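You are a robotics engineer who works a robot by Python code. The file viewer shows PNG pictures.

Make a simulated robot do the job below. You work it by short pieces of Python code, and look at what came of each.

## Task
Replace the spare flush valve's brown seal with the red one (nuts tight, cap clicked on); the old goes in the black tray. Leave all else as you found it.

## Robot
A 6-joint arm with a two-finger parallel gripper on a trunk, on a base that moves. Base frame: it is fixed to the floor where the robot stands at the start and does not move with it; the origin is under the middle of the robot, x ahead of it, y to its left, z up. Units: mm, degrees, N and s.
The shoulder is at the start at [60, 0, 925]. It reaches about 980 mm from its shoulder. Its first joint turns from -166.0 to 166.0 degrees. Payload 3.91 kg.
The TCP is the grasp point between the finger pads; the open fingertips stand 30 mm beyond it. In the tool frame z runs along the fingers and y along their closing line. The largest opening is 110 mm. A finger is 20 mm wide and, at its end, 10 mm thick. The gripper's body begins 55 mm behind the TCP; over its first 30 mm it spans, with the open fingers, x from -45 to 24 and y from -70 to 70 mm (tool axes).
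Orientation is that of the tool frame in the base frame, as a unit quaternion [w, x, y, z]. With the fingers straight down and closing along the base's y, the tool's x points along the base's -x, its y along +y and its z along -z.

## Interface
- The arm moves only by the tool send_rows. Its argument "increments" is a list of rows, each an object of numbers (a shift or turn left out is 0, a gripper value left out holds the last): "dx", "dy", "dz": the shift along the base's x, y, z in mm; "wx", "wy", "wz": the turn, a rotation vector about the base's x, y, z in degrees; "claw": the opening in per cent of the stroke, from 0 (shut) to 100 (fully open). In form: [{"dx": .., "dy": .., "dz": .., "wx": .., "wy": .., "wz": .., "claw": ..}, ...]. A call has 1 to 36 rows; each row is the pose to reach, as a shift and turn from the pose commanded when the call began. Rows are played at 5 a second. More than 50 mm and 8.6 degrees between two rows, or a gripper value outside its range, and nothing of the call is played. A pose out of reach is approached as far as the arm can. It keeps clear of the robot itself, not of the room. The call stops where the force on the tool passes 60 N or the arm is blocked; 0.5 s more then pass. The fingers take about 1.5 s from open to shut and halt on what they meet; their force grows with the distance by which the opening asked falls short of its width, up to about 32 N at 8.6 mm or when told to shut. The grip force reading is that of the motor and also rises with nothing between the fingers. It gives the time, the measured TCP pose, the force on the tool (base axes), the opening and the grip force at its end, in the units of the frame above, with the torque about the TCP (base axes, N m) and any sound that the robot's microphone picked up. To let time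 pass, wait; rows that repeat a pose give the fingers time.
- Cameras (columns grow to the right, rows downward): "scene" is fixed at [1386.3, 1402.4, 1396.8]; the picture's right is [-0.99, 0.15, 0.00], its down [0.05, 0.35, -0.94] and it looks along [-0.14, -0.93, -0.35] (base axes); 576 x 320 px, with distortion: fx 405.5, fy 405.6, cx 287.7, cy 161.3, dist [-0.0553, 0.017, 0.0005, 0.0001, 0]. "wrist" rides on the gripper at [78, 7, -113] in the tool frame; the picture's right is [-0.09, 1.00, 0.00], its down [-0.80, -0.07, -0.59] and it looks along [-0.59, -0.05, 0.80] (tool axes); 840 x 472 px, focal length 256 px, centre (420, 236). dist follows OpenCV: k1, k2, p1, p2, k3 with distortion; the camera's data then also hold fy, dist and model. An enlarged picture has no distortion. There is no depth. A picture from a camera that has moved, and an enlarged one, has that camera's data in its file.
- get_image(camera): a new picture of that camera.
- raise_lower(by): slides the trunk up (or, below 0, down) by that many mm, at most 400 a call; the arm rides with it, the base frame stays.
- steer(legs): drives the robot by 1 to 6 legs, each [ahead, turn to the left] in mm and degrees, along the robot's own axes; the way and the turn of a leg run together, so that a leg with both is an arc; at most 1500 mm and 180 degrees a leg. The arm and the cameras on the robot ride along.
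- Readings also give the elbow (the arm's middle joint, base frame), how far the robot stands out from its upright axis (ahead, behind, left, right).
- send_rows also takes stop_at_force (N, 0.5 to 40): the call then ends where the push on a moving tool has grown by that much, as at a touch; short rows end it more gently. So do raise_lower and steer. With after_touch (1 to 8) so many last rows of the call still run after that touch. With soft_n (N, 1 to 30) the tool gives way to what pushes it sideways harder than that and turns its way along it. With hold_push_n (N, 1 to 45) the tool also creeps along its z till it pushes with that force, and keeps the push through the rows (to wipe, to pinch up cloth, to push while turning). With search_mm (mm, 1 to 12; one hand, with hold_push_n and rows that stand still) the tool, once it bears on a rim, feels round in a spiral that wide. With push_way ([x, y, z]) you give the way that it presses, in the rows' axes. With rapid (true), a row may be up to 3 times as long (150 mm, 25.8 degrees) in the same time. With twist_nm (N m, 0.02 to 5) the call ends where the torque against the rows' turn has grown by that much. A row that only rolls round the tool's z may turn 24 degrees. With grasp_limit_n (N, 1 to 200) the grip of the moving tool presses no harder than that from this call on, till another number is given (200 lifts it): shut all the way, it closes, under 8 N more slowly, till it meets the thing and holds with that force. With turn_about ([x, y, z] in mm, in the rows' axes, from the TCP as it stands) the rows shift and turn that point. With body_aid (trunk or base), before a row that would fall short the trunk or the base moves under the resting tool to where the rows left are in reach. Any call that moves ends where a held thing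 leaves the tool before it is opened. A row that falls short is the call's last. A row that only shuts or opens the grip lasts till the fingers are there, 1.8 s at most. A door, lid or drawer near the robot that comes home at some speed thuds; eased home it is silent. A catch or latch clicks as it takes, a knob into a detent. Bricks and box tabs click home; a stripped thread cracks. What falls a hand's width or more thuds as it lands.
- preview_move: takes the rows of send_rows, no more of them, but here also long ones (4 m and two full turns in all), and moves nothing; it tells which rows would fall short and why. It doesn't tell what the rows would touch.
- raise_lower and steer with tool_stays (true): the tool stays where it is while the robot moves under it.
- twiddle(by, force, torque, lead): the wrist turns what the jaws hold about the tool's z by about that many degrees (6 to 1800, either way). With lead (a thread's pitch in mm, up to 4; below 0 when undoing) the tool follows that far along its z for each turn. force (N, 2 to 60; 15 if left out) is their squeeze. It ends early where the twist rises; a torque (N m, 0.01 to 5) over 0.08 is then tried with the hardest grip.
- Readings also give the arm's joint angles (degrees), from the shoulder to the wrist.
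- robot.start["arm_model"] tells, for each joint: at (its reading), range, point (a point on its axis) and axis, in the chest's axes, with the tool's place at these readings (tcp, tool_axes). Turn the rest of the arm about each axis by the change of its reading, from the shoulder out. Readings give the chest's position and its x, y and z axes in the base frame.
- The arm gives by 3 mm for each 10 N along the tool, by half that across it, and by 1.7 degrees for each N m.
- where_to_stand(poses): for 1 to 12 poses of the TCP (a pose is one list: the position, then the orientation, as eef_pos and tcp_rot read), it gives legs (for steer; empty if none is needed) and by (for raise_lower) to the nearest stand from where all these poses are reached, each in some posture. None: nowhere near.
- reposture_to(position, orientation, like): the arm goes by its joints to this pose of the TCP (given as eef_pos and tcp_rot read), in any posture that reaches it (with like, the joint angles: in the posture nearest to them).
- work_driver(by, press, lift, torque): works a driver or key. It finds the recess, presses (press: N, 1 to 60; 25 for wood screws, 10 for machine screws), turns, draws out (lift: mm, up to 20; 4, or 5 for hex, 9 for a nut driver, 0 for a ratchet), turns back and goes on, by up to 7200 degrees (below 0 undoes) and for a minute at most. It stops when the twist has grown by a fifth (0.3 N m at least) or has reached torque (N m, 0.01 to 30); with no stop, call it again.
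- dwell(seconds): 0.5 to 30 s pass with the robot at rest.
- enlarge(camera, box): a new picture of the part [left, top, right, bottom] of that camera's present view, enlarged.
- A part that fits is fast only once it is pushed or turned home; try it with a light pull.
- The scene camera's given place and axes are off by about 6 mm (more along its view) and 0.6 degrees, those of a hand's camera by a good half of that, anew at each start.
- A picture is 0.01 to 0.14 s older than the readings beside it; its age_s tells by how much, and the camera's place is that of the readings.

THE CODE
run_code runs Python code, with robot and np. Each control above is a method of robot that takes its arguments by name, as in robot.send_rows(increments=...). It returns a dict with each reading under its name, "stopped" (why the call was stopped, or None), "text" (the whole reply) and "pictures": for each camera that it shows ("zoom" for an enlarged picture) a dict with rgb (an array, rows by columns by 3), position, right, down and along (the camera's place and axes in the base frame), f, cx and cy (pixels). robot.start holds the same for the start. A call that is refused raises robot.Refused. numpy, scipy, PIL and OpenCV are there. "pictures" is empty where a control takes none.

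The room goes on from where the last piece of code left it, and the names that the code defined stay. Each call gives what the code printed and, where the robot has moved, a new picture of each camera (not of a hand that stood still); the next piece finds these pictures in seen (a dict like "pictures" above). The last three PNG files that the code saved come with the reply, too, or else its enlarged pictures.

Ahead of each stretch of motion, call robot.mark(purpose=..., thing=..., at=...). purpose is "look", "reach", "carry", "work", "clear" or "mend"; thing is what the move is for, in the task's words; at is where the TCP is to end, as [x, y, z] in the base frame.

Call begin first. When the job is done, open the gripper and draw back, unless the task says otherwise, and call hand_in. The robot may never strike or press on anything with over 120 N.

Request:
begin()

```text
The code runs in /workdir/runs/start0.
time_s: 0.0
eef_pos: [440.1, -5.1, 1048.8]
tcp_rot: [0.001, 0.0, 1.0, 0.0]
contact_force: [0.0, 0.7, 0.4]
moment: [-0.01, 0.03, -0.01]
width: 109.8
gripper_force: 0.0
joint angles: [0.8, -3.2, 0.0, 110.4, 0.0, 72.8, -0.8]
elbow: [76.4, -3.3, 1326.0]
trunk travel left (down, up): [-350.0, 260.0]
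robot x, y, heading: [-1.2, 0.1, -0.2]
stands out: [485.0, 260.0, 263.0, 263.0]
chest position: [-0.1, -0.1, 924.5]
chest axes: [[1.0, 0.0, -0.0001], [0.0, 1.0, 0.0], [0.0001, 0.0, 1.0]]
at 0 s; pictures: scene, wrist
```

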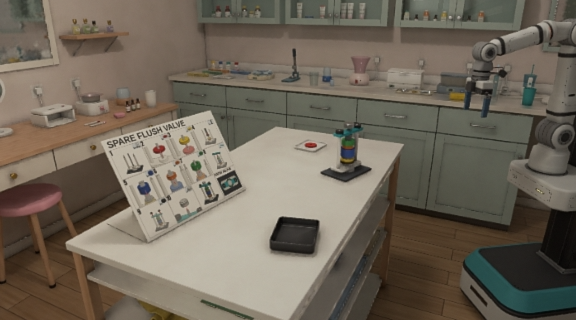

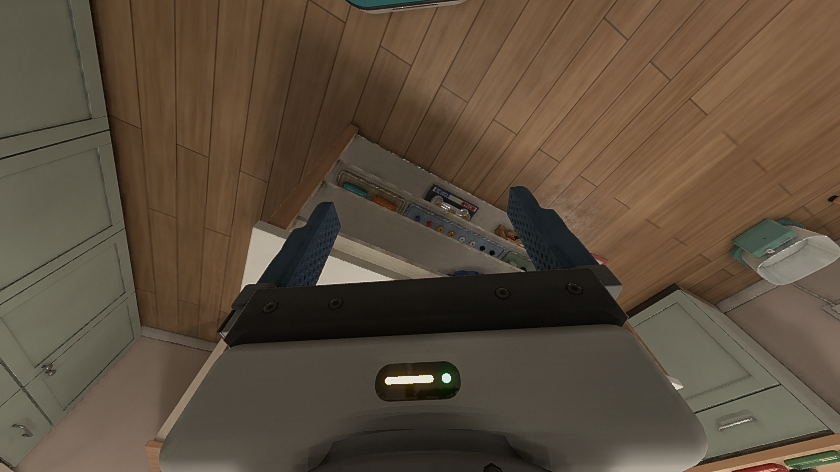

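```python
from PIL import Image
import json
print(robot.start.keys())
print(robot.start['arm_model'])
print(robot.start['text'])
def sv(r,name,key='zoom'):
    Image.fromarray(r['pictures'][key]['rgb']).save(name)
r=robot.enlarge(camera='scene',box=[95,105,255,245]); sv(r,'a.png'); print(r['pictures']['zoom']['rgb'].shape, {k:v for k,v in r['pictures']['zoom'].items() if k!='rgb'})
r=robot.enlarge(camera='scene',box=[285,110,385,190]); sv(r,'b.png')
```

```text
dict_keys(['stopped', 'text', 'time_s', 'eef_pos', 'tcp_rot', 'contact_force', 'moment', 'width', 'gripper_force', 'joint angles', 'elbow', 'trunk travel left (down, up)', 'robot x, y, heading', 'stands out', 'chest position', 'chest axes', 'pictures', 'arm_model'])
{'at': [0.79, -3.18, 0.0, 110.38, 0.0, 72.81, -0.79], 'range': [[-164.0, 164.0], [-84.0, 118.0], [0.0, 0.0], [2.0, 147.0], [-164.0, 164.0], [-115.0, 115.0], [-172.0, 172.0]], 'point': [[60.0, 0.0, -159.8], [59.9, 0.0, 0.2], [53.3, 0.1, 120.0], [75.5, -0.2, 401.6], [199.7, -2.0, 402.8], [440.1, -5.3, 328.4], [440.1, -5.3, 258.4]], 'axis': [[0.0001, 0.0, -1.0], [0.0138, 0.9999, 0.0], [0.0, 0.0, 0.0], [0.0138, 0.9999, 0.0], [0.9552, -0.0131, -0.2955], [0.0138, 0.9999, 0.0], [0.0, 0.0, -1.0]], 'slides': [False, False, False, False, False, False, False], 'tcp': [440.1, -5.3, 123.4], 'tool_axes': [[-1.0, -0.0001, 0.0], [-0.0001, 1.0, 0.0], [0.0, 0.0, -1.0]]}
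time_s: 0.0
eef_pos: [440.1, -5.1, 1048.8]
tcp_rot: [0.001, 0.0, 1.0, 0.0]
contact_force: [0.0, 0.7, 0.4]
moment: [-0.01, 0.03, -0.01]
width: 109.8
gripper_force: 0.0
joint angles: [0.8, -3.2, 0.0, 110.4, 0.0, 72.8, -0.8]
elbow: [76.4, -3.3, 1326.0]
trunk travel left (down, up): [-350.0, 260.0]
robot x, y, heading: [-1.2, 0.1, -0.2]
stands out: [485.0, 260.0, 263.0, 263.0]
chest position: [-0.1, -0.1, 924.5]
chest axes: [[1.0, 0.0, -0.0001], [0.0, 1.0, 0.0], [0.0001, 0.0, 1.0]]
(320, 576, 3) {'position': array([1386.3, 1402.4, 1396.8]), 'right': array([-0.9892,  0.1469,  0.    ]), 'down': array([ 0.0515,  0.3465, -0.9366]), 'along': array([-0.1376, -0.9265, -0.3503]), 'f': 914.2, 'cx': 545.1, 'cy': 128.7, 'age_s': 0.096}
at 0 s; pictures: a.png, b.png
```

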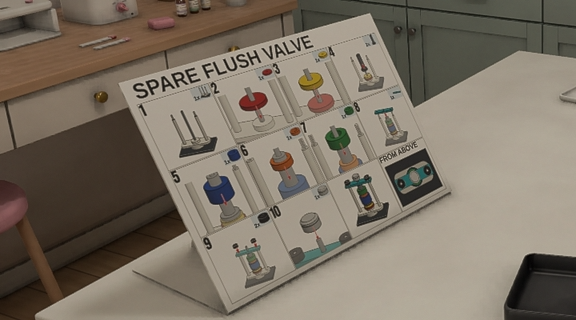

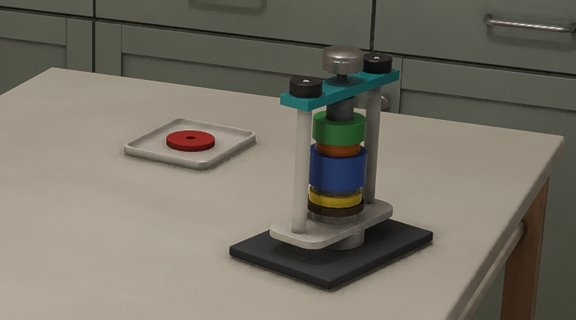

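```python
def zs(cam,box,name,scale=2):
    r=robot.enlarge(camera=cam,box=box)
    p=r['pictures']['zoom']
    im=Image.fromarray(p['rgb'])
    if scale!=1: im=im.resize((im.width*scale,im.height*scale),Image.LANCZOS)
    im.save(name)
    return p
p1=zs('scene',[100,125,190,185],'a.png')
p2=zs('scene',[160,115,250,175],'b.png')
p3=zs('scene',[120,165,220,240],'c.png')
```

```text
at 0 s; pictures: a.png, b.png, c.png
```

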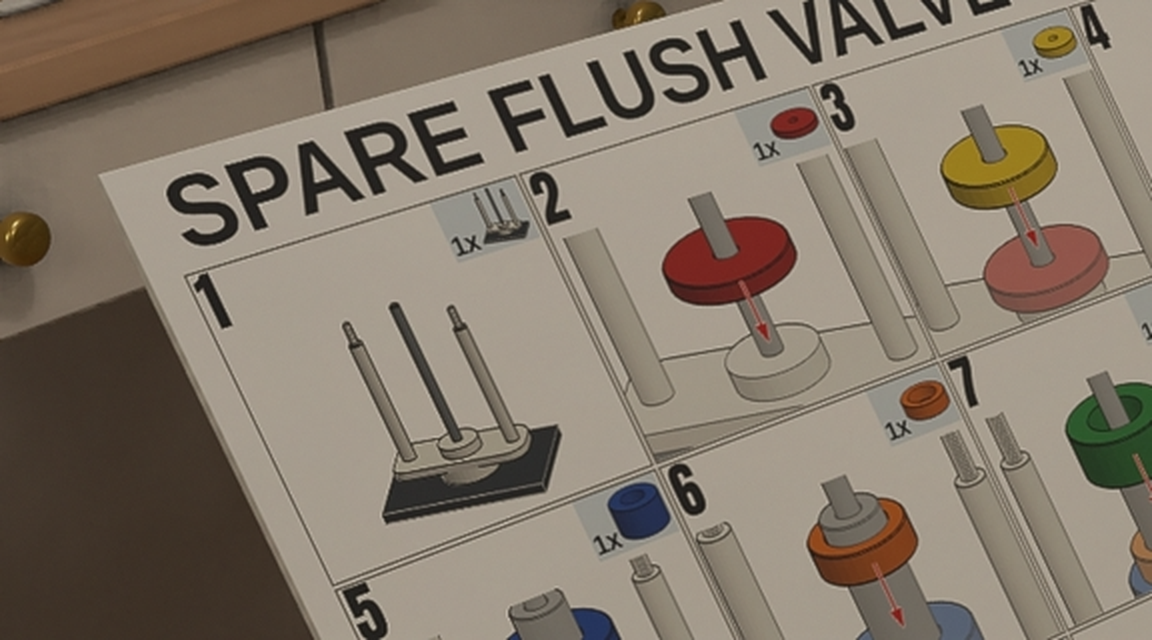

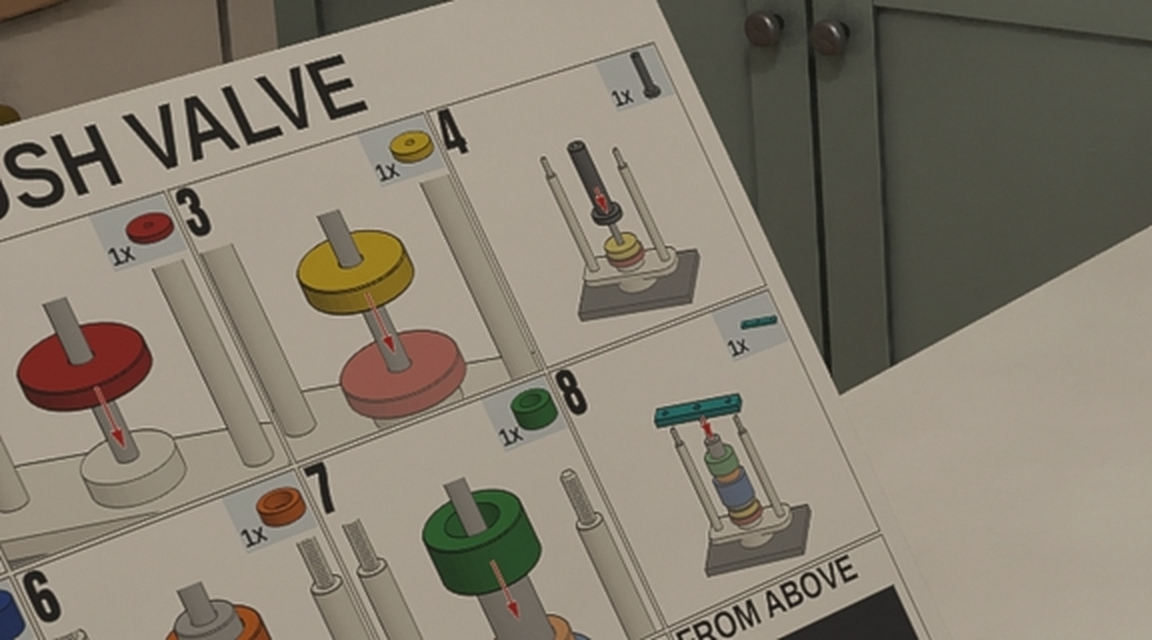

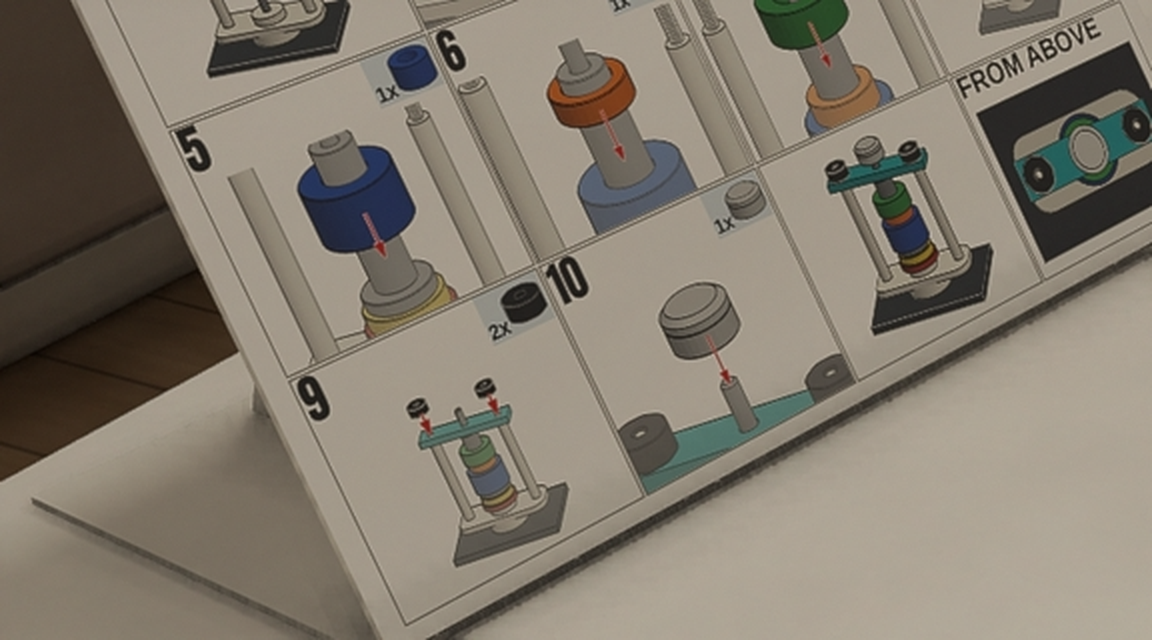

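```python
p1=zs('scene',[175,155,255,215],'a.png')
p2=zs('scene',[310,118,385,185],'b.png')
p3=zs('scene',[50,100,420,320],'c.png')
```

```text
at 0 s; pictures: a.png, b.png, c.png
```

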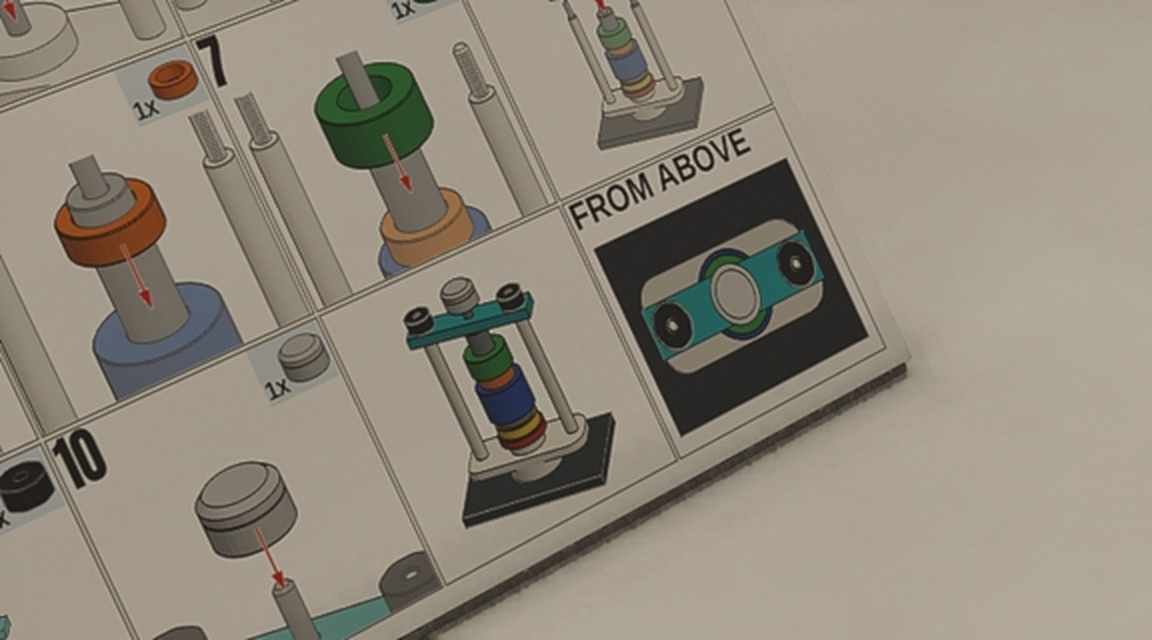

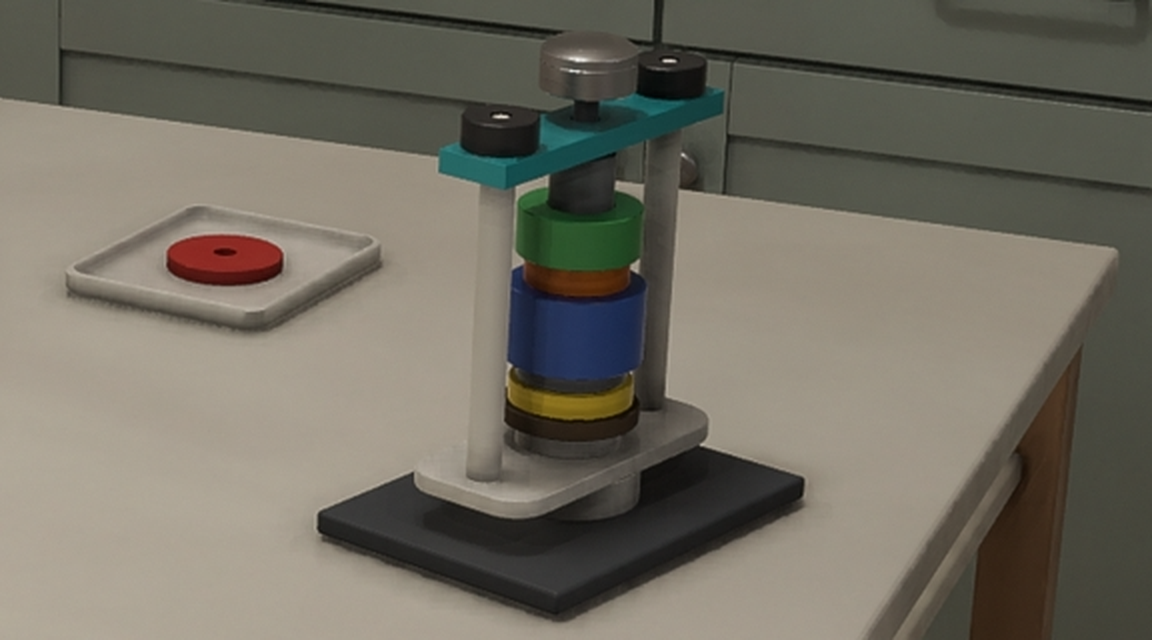

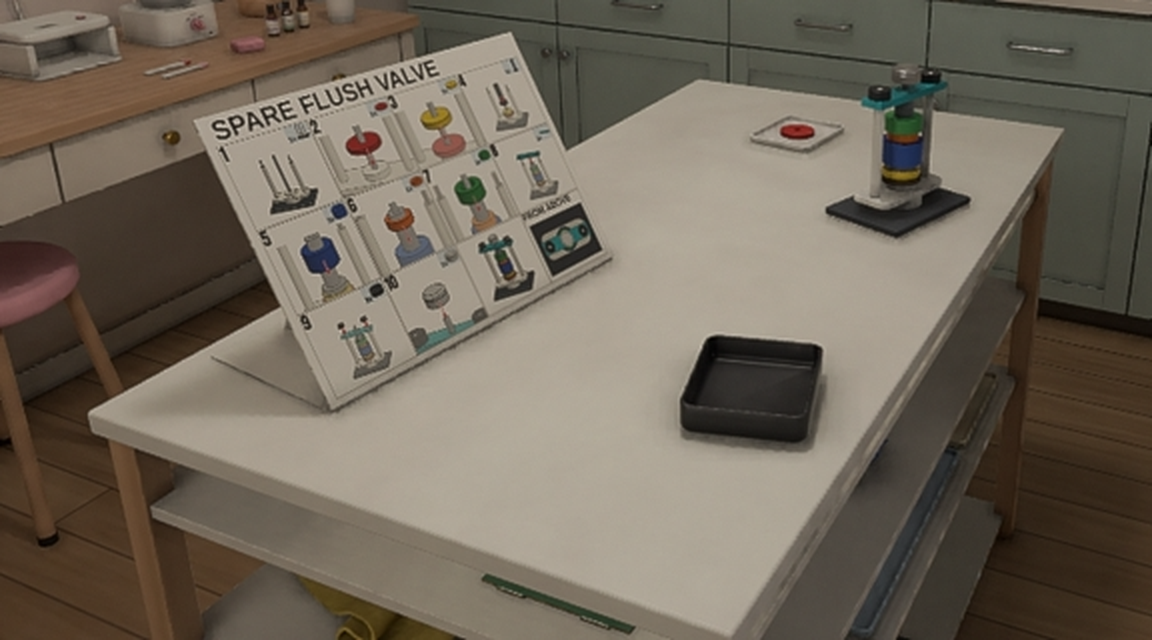

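```python
import cv2
from scipy.spatial.transform import Rotation as Rot
def ray(p,u,v):
    if 'dist' in p and p.get('dist') is not None:
        K=np.array([[p['f'],0,p['cx']],[0,p.get('fy',p['f']),p['cy']],[0,0,1.]])
        xy=cv2.undistortPoints(np.array([[[u,v]]],float),K,np.array(p['dist'],float))[0,0]
    else:
        xy=np.array([(u-p['cx'])/p['f'],(v-p['cy'])/p['f']])
    d=xy[0]*np.array(p['right'])+xy[1]*np.array(p['down'])+np.array(p['along'])
    return np.array(p['position'],float),d/np.linalg.norm(d)
def onz(p,u,v,z):
    o,d=ray(p,u,v); return o+d*(z-o[2])/d[2]
def tri(*rays):
    A=np.zeros((3,3));b=np.zeros(3)
    for o,d in rays:
        M=np.eye(3)-np.outer(d,d);A+=M;b+=M@o
    x=np.linalg.solve(A,b)
    return x,[float(np.linalg.norm(np.cross(x-o,d))) for o,d in rays]
def proj(p,X):
    X=np.array(X,float)-np.array(p['position']); 
    z=X@np.array(p['along']); x=X@np.array(p['right'])/z; y=X@np.array(p['down'])/z
    if 'dist' in p and p.get('dist') is not None:
        k1,k2,p1_,p2_,k3=p['dist']; r2=x*x+y*y; c=1+k1*r2+k2*r2*r2+k3*r2**3
        x,y=x*c+2*p1_*x*y+p2_*(r2+2*x*x), y*c+p1_*(r2+2*y*y)+2*p2_*x*y
    return np.stack([p['cx']+p['f']*x,p['cy']+p.get('fy',p['f'])*y],-1)
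np.set_printoptions(precision=2,suppress=True,linewidth=150)
for k,p in robot.start['pictures'].items(): print(k,{a:b for a,b in p.items() if a!='rgb'})
pv=p2; pt=p3
w1=zs('wrist',[220,110,400,290],'a.png',1); print(w1['rgb'].shape,{a:b for a,b in w1.items() if a!='rgb'})
s1=zs('scene',[350,120,440,180],'b.png',2)
```

```text
scene {'position': array([1386.3, 1402.4, 1396.8]), 'right': array([-0.99,  0.15,  0.  ]), 'down': array([ 0.05,  0.35, -0.94]), 'along': array([-0.14, -0.93, -0.35]), 'f': 405.5, 'cx': 287.7, 'cy': 161.3, 'fy': 405.6, 'dist': array([-0.06,  0.02,  0.  ,  0.  ,  0.  ]), 'model': 'radial', 'age_s': 0.096}
wrist {'position': array([ 361.4,    2.3, 1161.2]), 'right': array([ 0.09,  1.  , -0.  ]), 'down': array([ 0.8 , -0.07,  0.59]), 'along': array([ 0.59, -0.05, -0.81]), 'f': 256.4, 'cx': 420.0, 'cy': 236.0, 'age_s': 0.031}
(472, 840, 3) {'position': array([ 361.4,    2.3, 1161.2]), 'right': array([ 0.09,  1.  , -0.  ]), 'down': array([ 0.8 , -0.07,  0.59]), 'along': array([ 0.59, -0.05, -0.81]), 'f': 672.4, 'cx': 708.4, 'cy': 330.4, 'age_s': 0.031}
at 0 s; pictures: a.png, b.png
```

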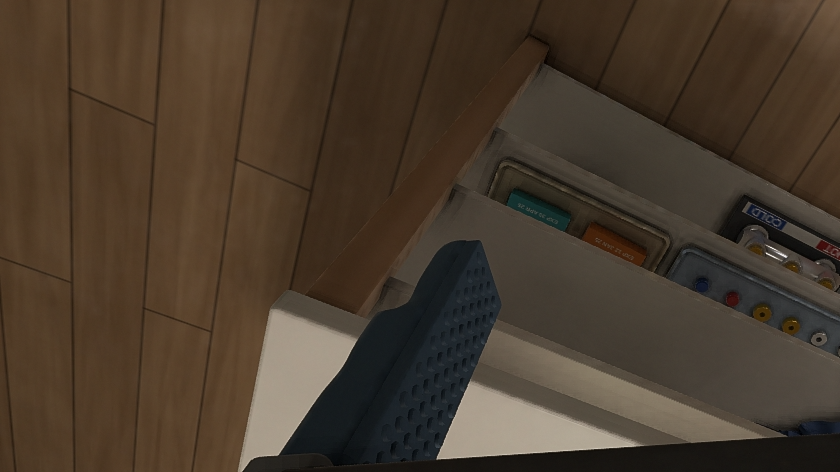

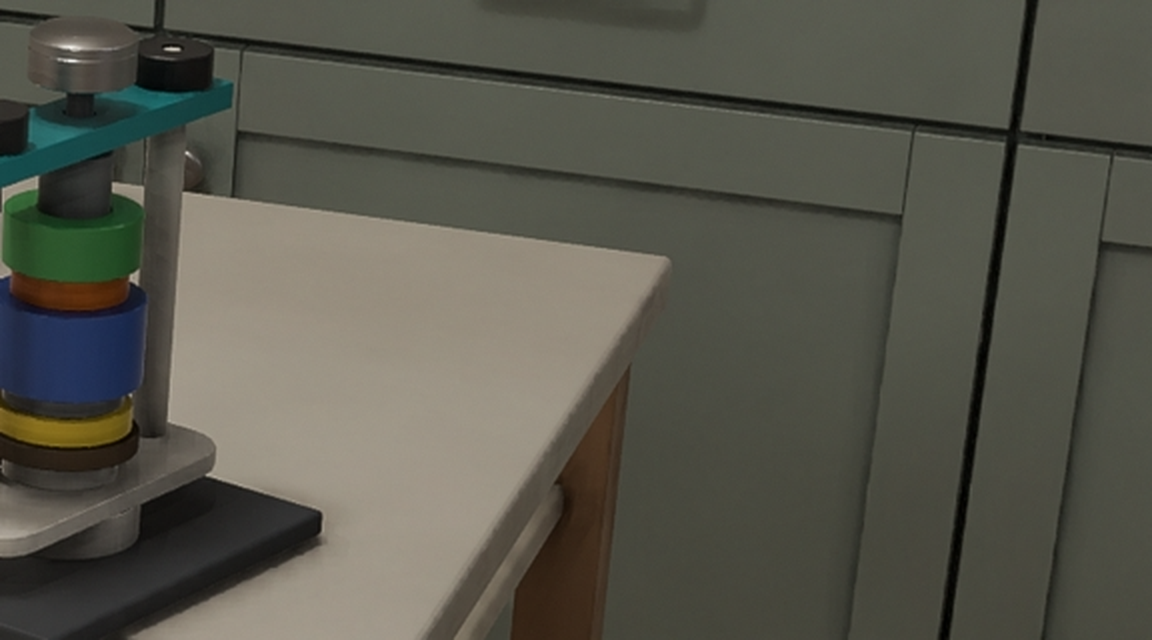

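```python
X,e=tri(ray(w1,272,307),ray(s1,668/2,258/2)); print(X,e)
zt=X[2]
for n,(u,v) in dict(c1=(1064,128),c2=(697,80),c3=(88,413),c4edge=(735,630),tray=(752,400),wtray=(797,135),card1=(331,410),card2=(611,260),card3=(212,357)).items():
    print(n,onz(pt,u/2,v/2,zt))
for n,(u,v) in dict(b1=(318,533),b2=(556,613),b3=(804,493),w1=(67,290),w2=(255,329),w3=(382,262),red=(225,268)).items():
    print(n,onz(pv,u/2,v/2,zt))
```

```text
[ 580.77 -299.97  806.76] [2.5479233651878164, 2.547923365187985]
c1 [ 577.19 -309.74  806.76]
c2 [1141.7  -689.32  806.76]
c3 [1849.45  380.12  806.76]
c4edge [1287.35  752.56  806.76]
tray [1224.9   449.46  806.76]
wtray [1020.54 -338.55  806.76]
card1 [1623.19  408.4   806.76]
card2 [1343.15  104.79  806.76]
card3 [1762.39  285.13  806.76]
b1 [1049.95   -3.82  806.76]
b2 [977.66  88.65 806.76]
b3 [841.48 -16.95 806.76]
w1 [1100.54 -320.35  806.76]
w2 [1023.49 -251.87  806.76]
w3 [ 941.77 -339.85  806.76]
red [1019.32 -341.98  806.76]
at 0 s; pictures: none, as the robot has not moved
```

```python
def onvert(p,u,v,xy):
    o,d=ray(p,u,v); t=((np.array(xy)-o[:2])@d[:2])/(d[:2]@d[:2]); X=o+d*t
    return X
# base plate top corners
for n,(u,v) in dict(b1=(318,516),b2=(556,594),b3=(804,479)).items(): print(n,onz(pv,u/2,v/2,zt+8))
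C=np.array([946.,-10])
for n,(u,v) in dict(captopc=(590,45),capL=(540,65),capR=(640,65),capbotL=(540,85),bridgetop=(587,119),tubeL=(549,195),tubeR=(615,198),greenL=(517,204),greenR=(644,207),greenbL=(516,248),orL=(524,275),orR=(630,280),blueL=(511,275),blueR=(647,282),bluebR=(642,358),yelL=(509,376),yelR=(634,381),yelbR=(634,400),brL=(504,404),brR=(639,408),brbR=(638,421),seatR=(622,440)).items():
    print(n,onvert(pv,u/2,v/2,C))
zb=onvert(pv,587/2,119/2,C)[2]
for n,(u,v) in dict(br1=(440,149),br2=(505,169),br3=(724,91)).items(): print(n,onz(pv,u/2,v/2,zb))
for n,(u,v) in dict(n1=(501,117),n2=(670,61)).items(): print(n,onz(pv,u/2,v/2,zb+14))
a=zs('scene',[325,118,370,148],'a.png')
b=zs('scene',[322,145,377,183],'b.png')
c=zs('scene',[290,135,332,158],'c.png')
```

```text
b1 [1050.51   -2.37  814.76]
b2 [978.11  88.79 814.76]
b3 [843.58 -12.69 814.76]
captopc [ 945.74   -9.92 1003.7 ]
capL [963.88 -15.33 994.9 ]
capR [927.02  -3.8  996.55]
capbotL [963.51 -15.22 986.81]
bridgetop [945.35  -9.8  973.75]
tubeL [958.03 -13.64 941.92]
tubeR [933.34  -5.93 941.93]
greenL [969.95 -17.03 937.69]
greenR [922.44  -2.22 938.85]
greenbL [969.52 -16.91 919.35]
orL [965.97 -15.92 908.16]
orR [925.99  -3.45 908.22]
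blueL [970.93 -17.29 907.95]
blueR [919.65  -1.24 907.8 ]
bluebR [919.77  -1.28 875.69]
yelL [969.82 -16.99 865.05]
yelR [922.23  -2.15 865.7 ]
yelbR [921.8  -2.  857.6]
brL [971.22 -17.37 852.93]
brR [919.75  -1.27 854.31]
brbR [919.82  -1.3  848.72]
seatR [925.4   -3.25 840.1 ]
br1 [1012.85   21.83  973.75]
br2 [995.25  51.05 973.75]
br3 [879.19 -40.86 973.75]
n1 [991.54  29.48 987.75]
n2 [903.25 -38.78 987.75]
at 0 s; pictures: a.png, b.png, c.png
```

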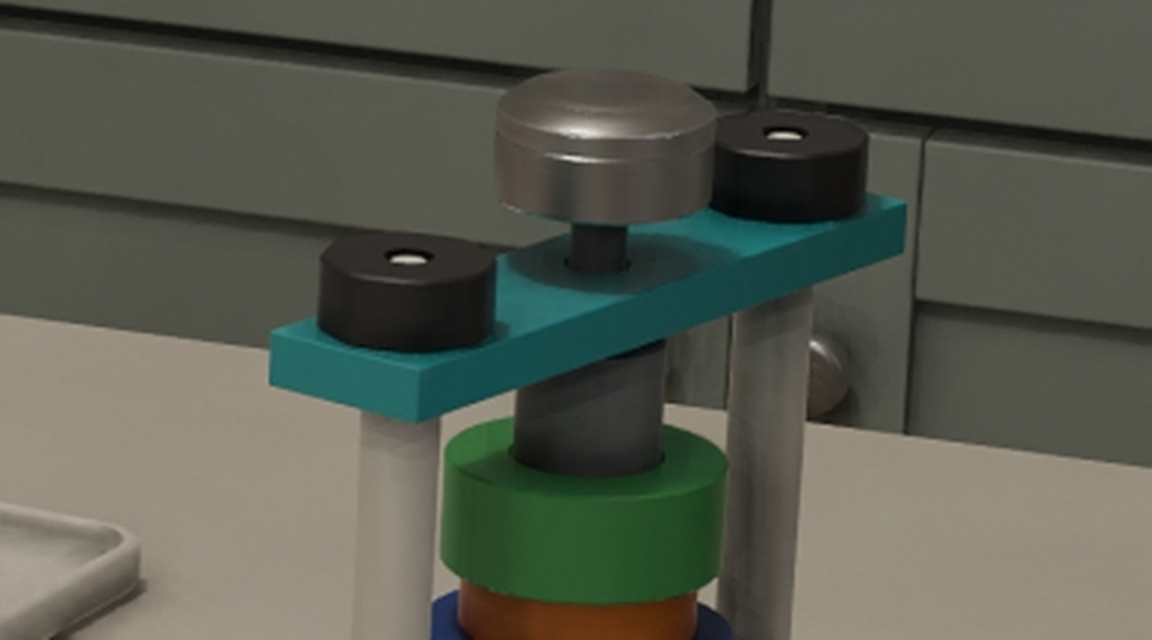

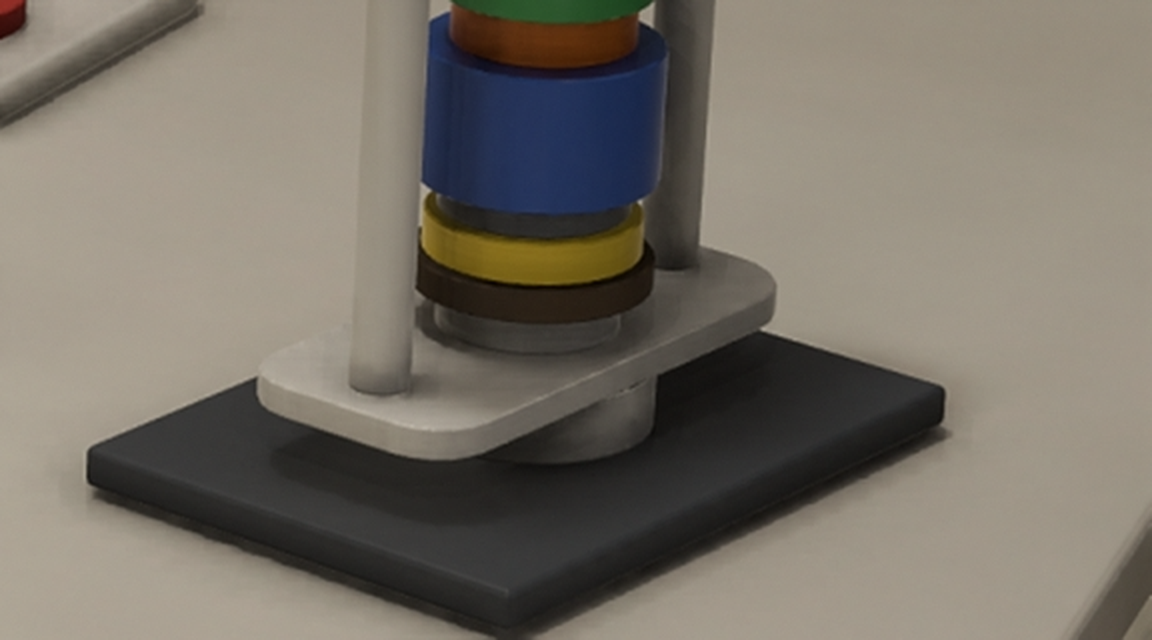

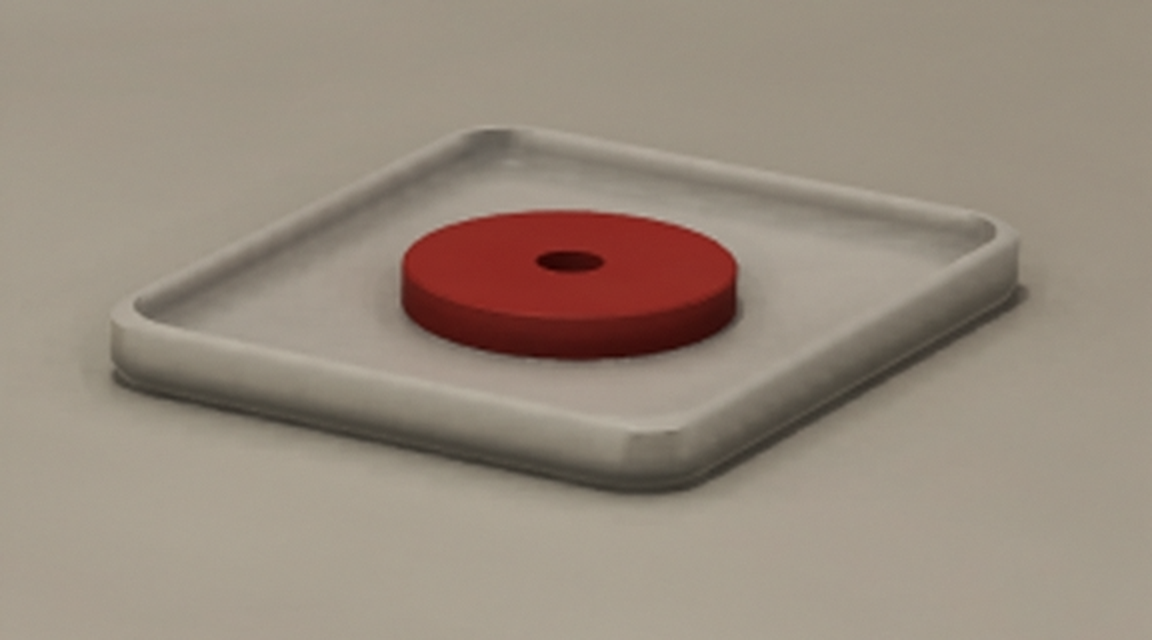

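```python
from scipy.optimize import least_squares
from scipy.spatial.transform import Slerp
AM=robot.start['arm_model']
idx=[0,1,3,4,5,6]
def fk(q):
    R=np.eye(3);t=np.zeros(3);pts=[]
    for k,i in enumerate(idx):
        a=np.array(AM['axis'][i]);a=a/np.linalg.norm(a);p=np.array(AM['point'][i])
        Ri=Rot.from_rotvec(a*np.radians(q[k]-AM['at'][i])).as_matrix()
        pts.append(R@p+t)
        t=R@(p-Ri@p)+t;R=R@Ri
    return R@np.array(AM['tcp'])+t, R@np.array(AM['tool_axes']).T, pts
lim=np.array([AM['range'][i] for i in idx])
def ik(P,R,stand,q0):
    x,y,h,z=stand; Rc=Rot.from_euler('z',h,degrees=True).as_matrix()
    Pc=Rc.T@(np.array(P)-[x,y,z]);Rr=Rc.T@R
    def f(q):
        p,r,_=fk(q); return np.r_[p-Pc,200*Rot.from_matrix(r@Rr.T).as_rotvec()]
    s=least_squares(f,q0); return s.x,np.linalg.norm(s.fun)
def ori(head,tilt=0):
    # tool +x (camera side) points along heading 'head' (deg); tilt leans the fingers toward that heading (camera above)
    h=np.radians(head);t=np.radians(tilt);f=np.array([np.cos(h),np.sin(h),0]);up=np.array([0,0,1.])
    z=f*np.sin(t)-up*np.cos(t);x=f*np.cos(t)+up*np.sin(t)
    return np.stack([x,np.cross(z,x),z],1)
def TT(a,d): return np.array([577,-310.])+a*np.array([.556,.831])+d*np.array([.831,-.556])
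for stand in [(*TT(400,-440),-25,925),(*TT(400,-440),-25,1025),(*TT(330,-430),-15,975)]:
    print(stand)
    for n,P,R,q0 in [('cap',[946,-10,1015],ori(37.7),[0,10,100,0,70,-110]),
       ('high',[946,-10,1120],ori(37.7),[0,10,100,0,70,-110]),
       ('seal',[946-10,-10+12,875],ori(-52.3,45),[0,10,120,0,30,-150]),
       ('sealhi',[946-10,-10+12,1050],ori(-52.3,45),[0,10,120,0,30,-150]),
       ('white',[1010,-335,840],ori(-52.3,45),[0,30,80,0,30,-150]),
       ('black',[1215,449,840],ori(-15,45),[-40,30,80,0,30,-150]),
       ('stage',[*TT(680,200),830],ori(37.7),[-20,30,80,0,70,-110])]:
        q,e=ik(P,R,stand,q0);print(n,q.round(0),round(e,1))
```

```text
(np.float64(433.7600000000001), np.float64(267.03999999999996), -25, 925)
cap [   4.   18.   90.   -0.   73. -246.] 0.0
high [   4.   17.   75.   -0.   88. -246.] 0.0
seal [  -6.   15.  131. -102.   23.  -52.] 0.0
sealhi [  -6.   -1.  117.  -46.   32. -114.] 0.0
white [  22.   46.   81.  -25.    9. -152.] 0.0
black [-48.  46.  80. -61.  30. -94.] 0.0
stage [ -16.   43.   77.    0.   60. -226.] 0.0
(np.float64(433.7600000000001), np.float64(267.03999999999996), -25, 1025)
cap [   4.   22.   99.   -0.   59. -246.] 0.0
high [   4.   18.   89.   -0.   73. -246.] 0.0
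seal [  -6.   29.  132.   49.  -31. -200.] 0.0
sealhi [ -6.   7. 126. -73.  24. -84.] 0.0
white [  22.   55.   81.   78.   -4. -255.] 0.0
black [-48.  55.  80. -78.  26. -75.] 0.0
stage [ -16.   51.   79.    0.   49. -226.] 0.0
(np.float64(403.15000000000003), np.float64(203.30999999999997), -15, 975)
cap [   7.   20.   95.   -0.   66. -240.] 0.0
high [   7.   17.   82.   -0.   81. -240.] 0.0
seal [  -5.   22.  130. -106.   29.  -39.] 0.0
sealhi [ -5.   4. 120. -59.  34. -94.] 0.0
white [  27.   48.   86.  101.   -8. -274.] 0.0
black [-41.  57.  67. -58.  33. -95.] 0.0
stage [ -11.   50.   73.    0.   57. -221.] 0.0
at 0 s; pictures: none, as the robot has not moved
```

```python
g=zs('scene',[440,40,530,125],'a.png')
S0=robot.start['pictures']['scene']
print(proj(g,[440.1,-5.1,1048.8])*2,proj(g,[361.4,2.3,1161.2])*2,proj(g,[440.1,-5.1,1018.8])*2, g['f'])
g2=zs('scene',[450,180,576,320],'b.png')
g3=zs('wrist',[280,150,620,330],'c.png',1)
```

```text
[497.94 506.48] [684.13 289.06] [488.63 562.33] 1482.0
at 0 s; pictures: a.png, b.png, c.png
```

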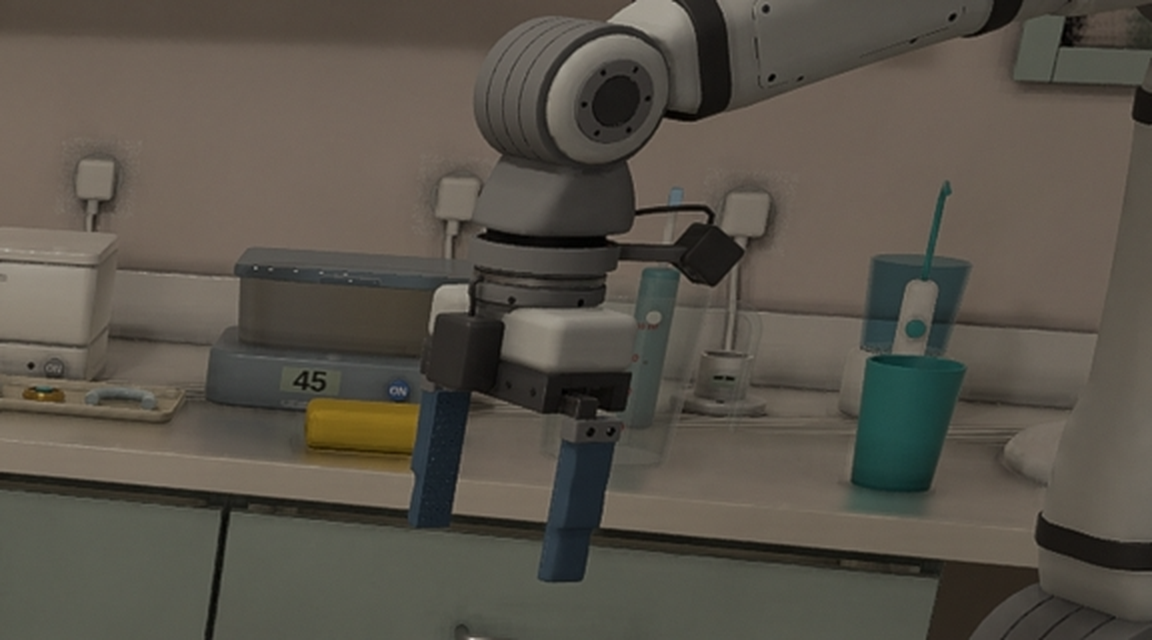

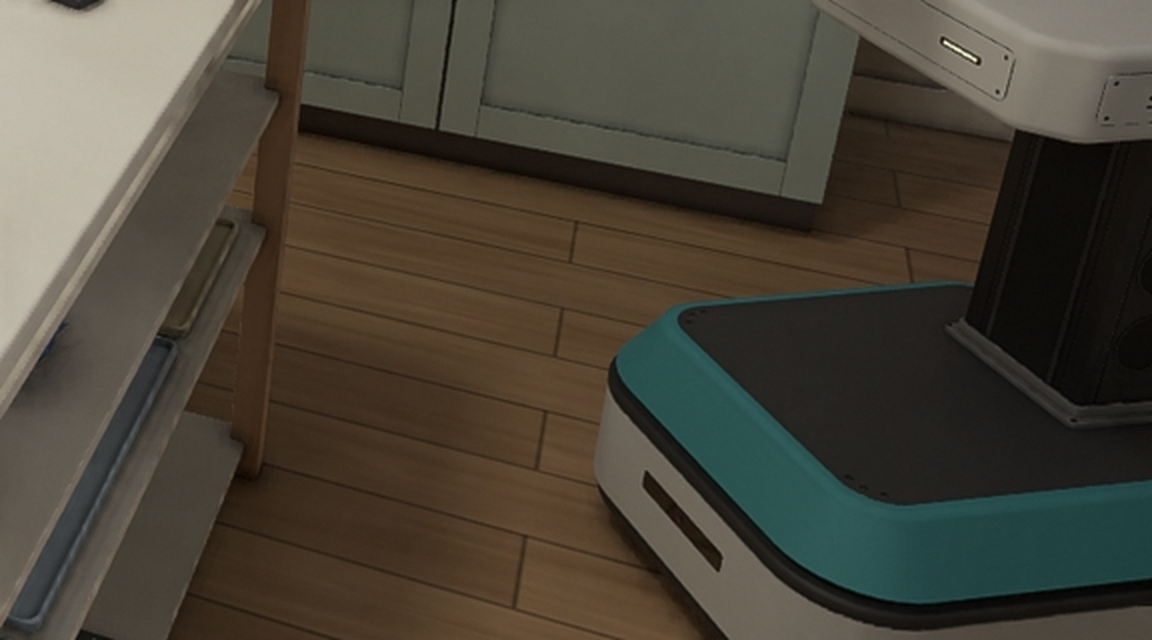

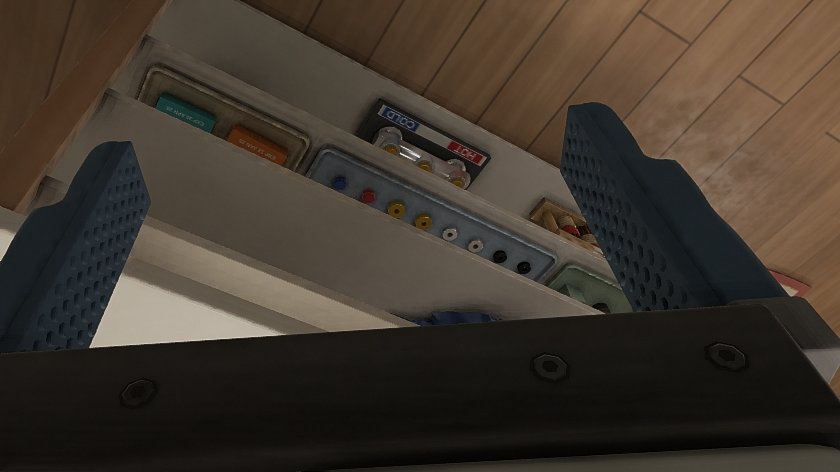

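```python
robot.mark(purpose='reach',thing='cap of the spare flush valve',at=[826,64,1049])
r=robot.steer(legs=[[60,42],[375,0],[120,-72]])
print(r['text'])
```

```text
time_s: 8.1
eef_pos: [835.8, 68.7, 1048.7]
tcp_rot: [0.001, 0.255, 0.967, 0.001]
contact_force: [0.2, -0.5, 0.4]
moment: [0.0, -0.02, -0.02]
width: 109.8
gripper_force: 0.1
joint angles: [1.0, -3.2, 0.0, 110.4, 0.1, 72.7, -1.0]
elbow: [518.1, 252.4, 1324.5]
trunk travel left (down, up): [-350.0, 260.0]
robot x, y, heading: [452.7, 291.9, -29.7]
stands out: [485.0, 260.0, 263.0, 263.0]
chest position: [454.8, 293.0, 925.4]
chest axes: [[0.8699, -0.4933, -0.0002], [0.4933, 0.8699, -0.0001], [0.0002, 0.0, 1.0]]
at 8 s; pictures: scene, wrist
```

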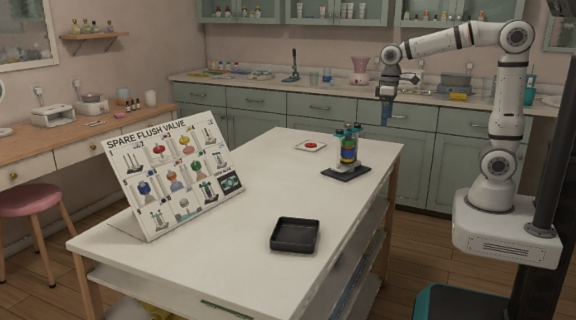

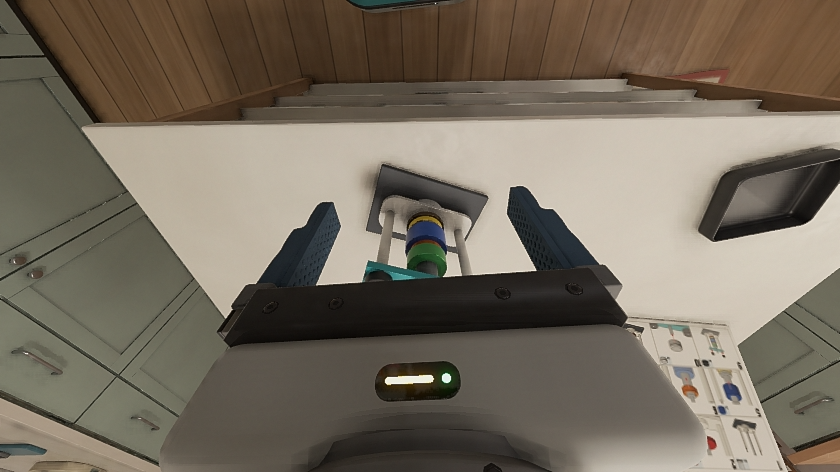

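```python
cur=r
wA=zs('wrist',[340,150,520,290],'a.png',1); print({a:b for a,b in wA.items() if a!='rgb'})
WA=seen['wrist']
gA=zs('scene',[350,60,450,135],'b.png')
print(proj(gA,cur['eef_pos'])*2, proj(gA,np.array(cur['eef_pos'])-[0,0,30])*2)
```

```text
{'position': array([ 768.4,  116.4, 1160.3]), 'right': array([0.57, 0.82, 0.  ]), 'down': array([ 0.66, -0.46,  0.6 ]), 'along': array([ 0.49, -0.34, -0.8 ]), 'f': 864.5, 'cx': 386.3, 'cy': 289.9, 'age_s': 0.043}
[452.39 470.35] [446.36 539.45]
at 8 s; pictures: a.png, b.png
```

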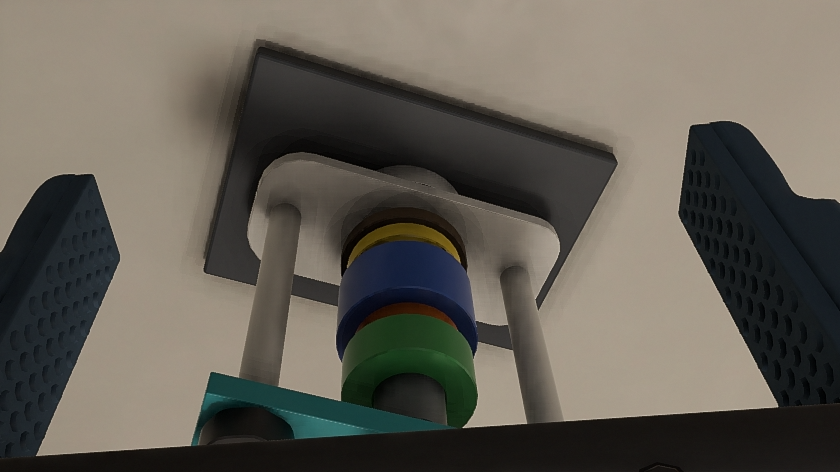

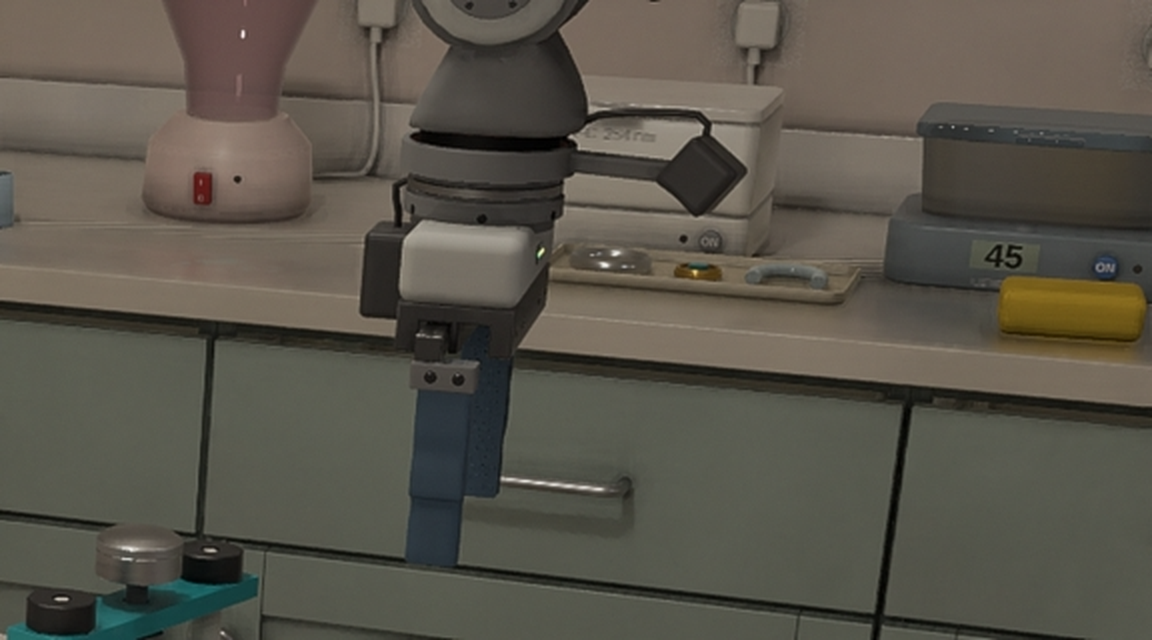

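```python
def Rof(r):
    q=r['tcp_rot']; return Rot.from_quat([q[1],q[2],q[3],q[0]]).as_matrix()
def Pof(r): return np.array(r['eef_pos'],float)
R=Rof(cur);P=Pof(cur)
print('cam in tool',R.T@(wA['position']-P),R.T@wA['right'],R.T@wA['down'],R.T@wA['along'])
for c in [(10,-54.9,30),(-10,-54.9,30),(10,54.9,30),(-10,54.9,30)]:
    print(c,proj(wA,P+R@np.array(c)))
print('obs',(93,175),(120,259),(691,126),(679,214))
for n,a,b in [('b3',(258,48),(804,479)),('b2',(617,161),(556,594)),('br3',(211,373),(724,91))]:
    print(n,tri(ray(wA,*a),ray(pv,b[0]/2,b[1]/2)))
for n,a in [('b3',(258,48)),('b2',(617,161)),('b4',(204,272))]: print(n,onz(wA,*a,815))
print('post',onz(wA,285,214,840),onz(wA,513,274,840))
```

```text
cam in tool [  82.      8.53 -111.7 ] [-0.09  1.    0.  ] [-0.8  -0.07 -0.6 ] [-0.59 -0.05  0.8 ]
(10, -54.9, 30) [ 80.71 169.5 ]
(-10, -54.9, 30) [110.73 258.35]
(10, 54.9, 30) [682.81 121.57]
(-10, 54.9, 30) [670.87 217.03]
obs (93, 175) (120, 259) (691, 126) (679, 214)
b3 (array([847.21,  -1.15, 819.07]), [0.8010300715513818, 0.8010300715513965])
b2 (array([979.27,  96.24, 817.17]), [1.3044539902272705, 1.3044539902271546])
br3 (array([881.82, -23.84, 975.28]), [4.374496441803433, 4.37449644180344])
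b3 [847.42  -2.09 815.  ]
b2 [979.22  96.74 815.  ]
b4 [919.81 -96.42 815.  ]
post [905.65 -31.45 840.  ] [989.73  33.95 840.  ]
at 8 s; pictures: none, as the robot has not moved
```

```python
r=robot.get_image(camera='wrist'); print(r['text']); print(r.keys())
p=r['pictures']['wrist']
if 'eef_pos' in r:
    R=Rof(r);P=Pof(r);print(R.T@(p['position']-P))
print(repr(p['right'].tolist()),p['down'].tolist(),p['along'].tolist())
```

```text
taken
dict_keys(['stopped', 'text', 'taken', 'pictures'])
[0.5684, 0.8228, 0.0008] [0.6602, -0.4566, 0.5963] [0.491, -0.3384, -0.8027]
at 8 s; pictures: none, as the robot has not moved
```

```python
r=robot.raise_lower(by=-110,tool_stays=True); print(r['text']); cur=r
p=robot.get_image(camera='wrist')['pictures']['wrist']
R=Rof(r);P=Pof(r);print(R.T@(p['position']-P),R.T@p['right'],R.T@p['down'],R.T@p['along'])
wB=zs('wrist',[340,150,520,290],'a.png',1); curB=r
for c in [(10,-54.9,30),(-10,-54.9,30),(10,54.9,30),(-10,54.9,30)]:
    print(c,proj(wB,P+R@np.array(c)))
```

```text
time_s: 10.2
eef_pos: [835.5, 68.4, 1049.1]
tcp_rot: [0.001, 0.255, 0.967, 0.001]
contact_force: [0.7, -0.8, 0.3]
moment: [-0.03, -0.01, 0.02]
width: 109.8
gripper_force: 0.0
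joint angles: [1.0, -4.0, 0.0, 94.1, 0.1, 89.7, -1.0]
elbow: [515.3, 256.4, 1217.4]
trunk travel left (down, up): [-240.0, 370.0]
robot x, y, heading: [452.7, 292.0, -29.7]
stands out: [485.0, 260.0, 263.0, 263.0]
chest position: [454.6, 292.8, 814.6]
chest axes: [[0.8693, -0.4942, -0.0001], [0.4942, 0.8693, -0.0001], [0.0001, 0.0, 1.0]]
[  81.96    8.67 -111.6 ] [-0.09  1.    0.  ] [-0.8  -0.07 -0.6 ] [-0.59 -0.05  0.8 ]
(10, -54.9, 30) [ 80.35 169.76]
(-10, -54.9, 30) [110.53 258.6 ]
(10, 54.9, 30) [682.7  121.18]
(-10, 54.9, 30) [670.86 216.73]
at 10 s; pictures: scene, wrist, a.png
```

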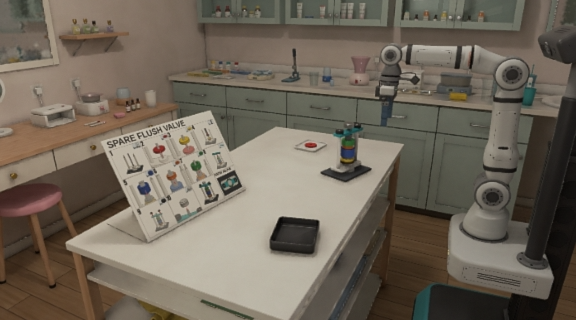

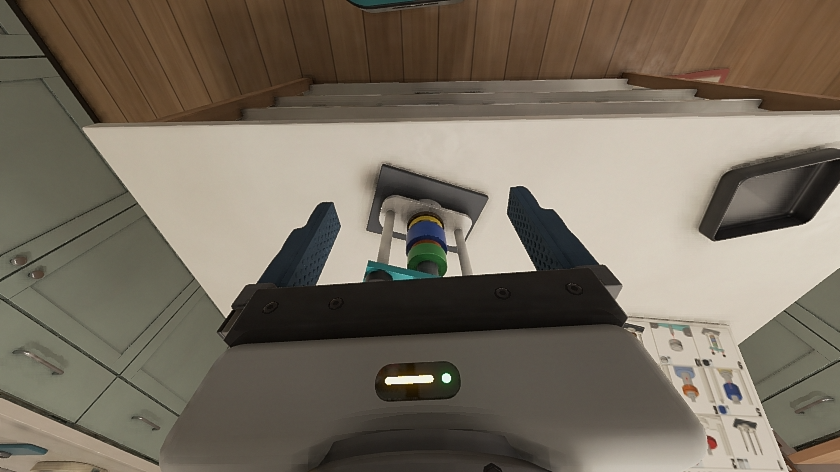

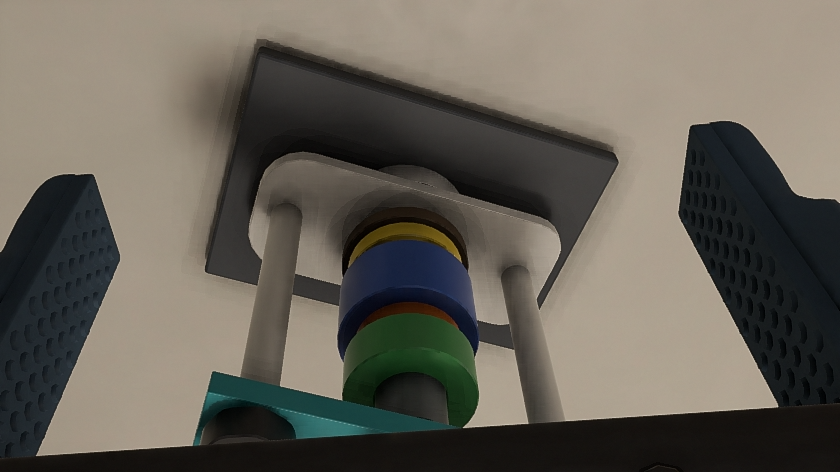

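```python
R0=Rof(robot.start);P0=Pof(robot.start)
print(R0.T@(g3['position']-P0),(R0.T@g3['right']).tolist(),(R0.T@g3['down']).tolist(),(R0.T@g3['along']).tolist())
print((R.T@p['right']).tolist(),(R.T@p['down']).tolist(),(R.T@p['along']).tolist())
for c in [(10,-54.9,30),(-10,-54.9,30),(10,54.9,30),(-10,54.9,30)]:
    print(c,proj(g3,P0+R0@np.array(c)))
print('obs',(130,142),(150,204),(569,106),(560,170), g3['f'])
print(cur['tcp_rot'],cur['eef_pos'])
x=zs('wrist',[300,185,360,235],'a.png',1); xl=x
x=zs('wrist',[490,175,550,225],'b.png',1); xr=x
for c in [(10,-54.9,30),(-10,-54.9,30)]: print(c,proj(xl,P+R@np.array(c)))
for c in [(10,54.9,30),(-10,54.9,30)]: print(c,proj(xr,P+R@np.array(c)))
print(xl['f'])
```

```text
[  78.48    7.4  -112.56] [-0.08899842200157798, 0.996, 0.000877998422001578] [-0.8030845950154049, -0.0713, -0.5914950154049845] [-0.5891888200111799, -0.0533, 0.8061799888200112]
[-0.0898814469521535, 0.9959265845161963, 0.0017617456375060498] [-0.800178365309624, -0.0711205584152238, -0.5955368585244112] [-0.5930503401605414, -0.054947028544688796, 0.8033133436521364]
(10, -54.9, 30) [122.88 126.68]
(-10, -54.9, 30) [144.92 193.28]
(10, 54.9, 30) [567.92  90.4 ]
(-10, 54.9, 30) [558.87 161.97]
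obs (130, 142) (150, 204) (569, 106) (560, 170) 633.5
[0.001, 0.255, 0.967, 0.001] [835.5, 68.4, 1049.1]
(10, -54.9, 30) [412.91 145.  ]
(-10, -54.9, 30) [497.4  393.75]
(10, 54.9, 30) [305.94 103.37]
(-10, 54.9, 30) [272.8  370.91]
2420.7
at 10 s; pictures: a.png, b.png
```

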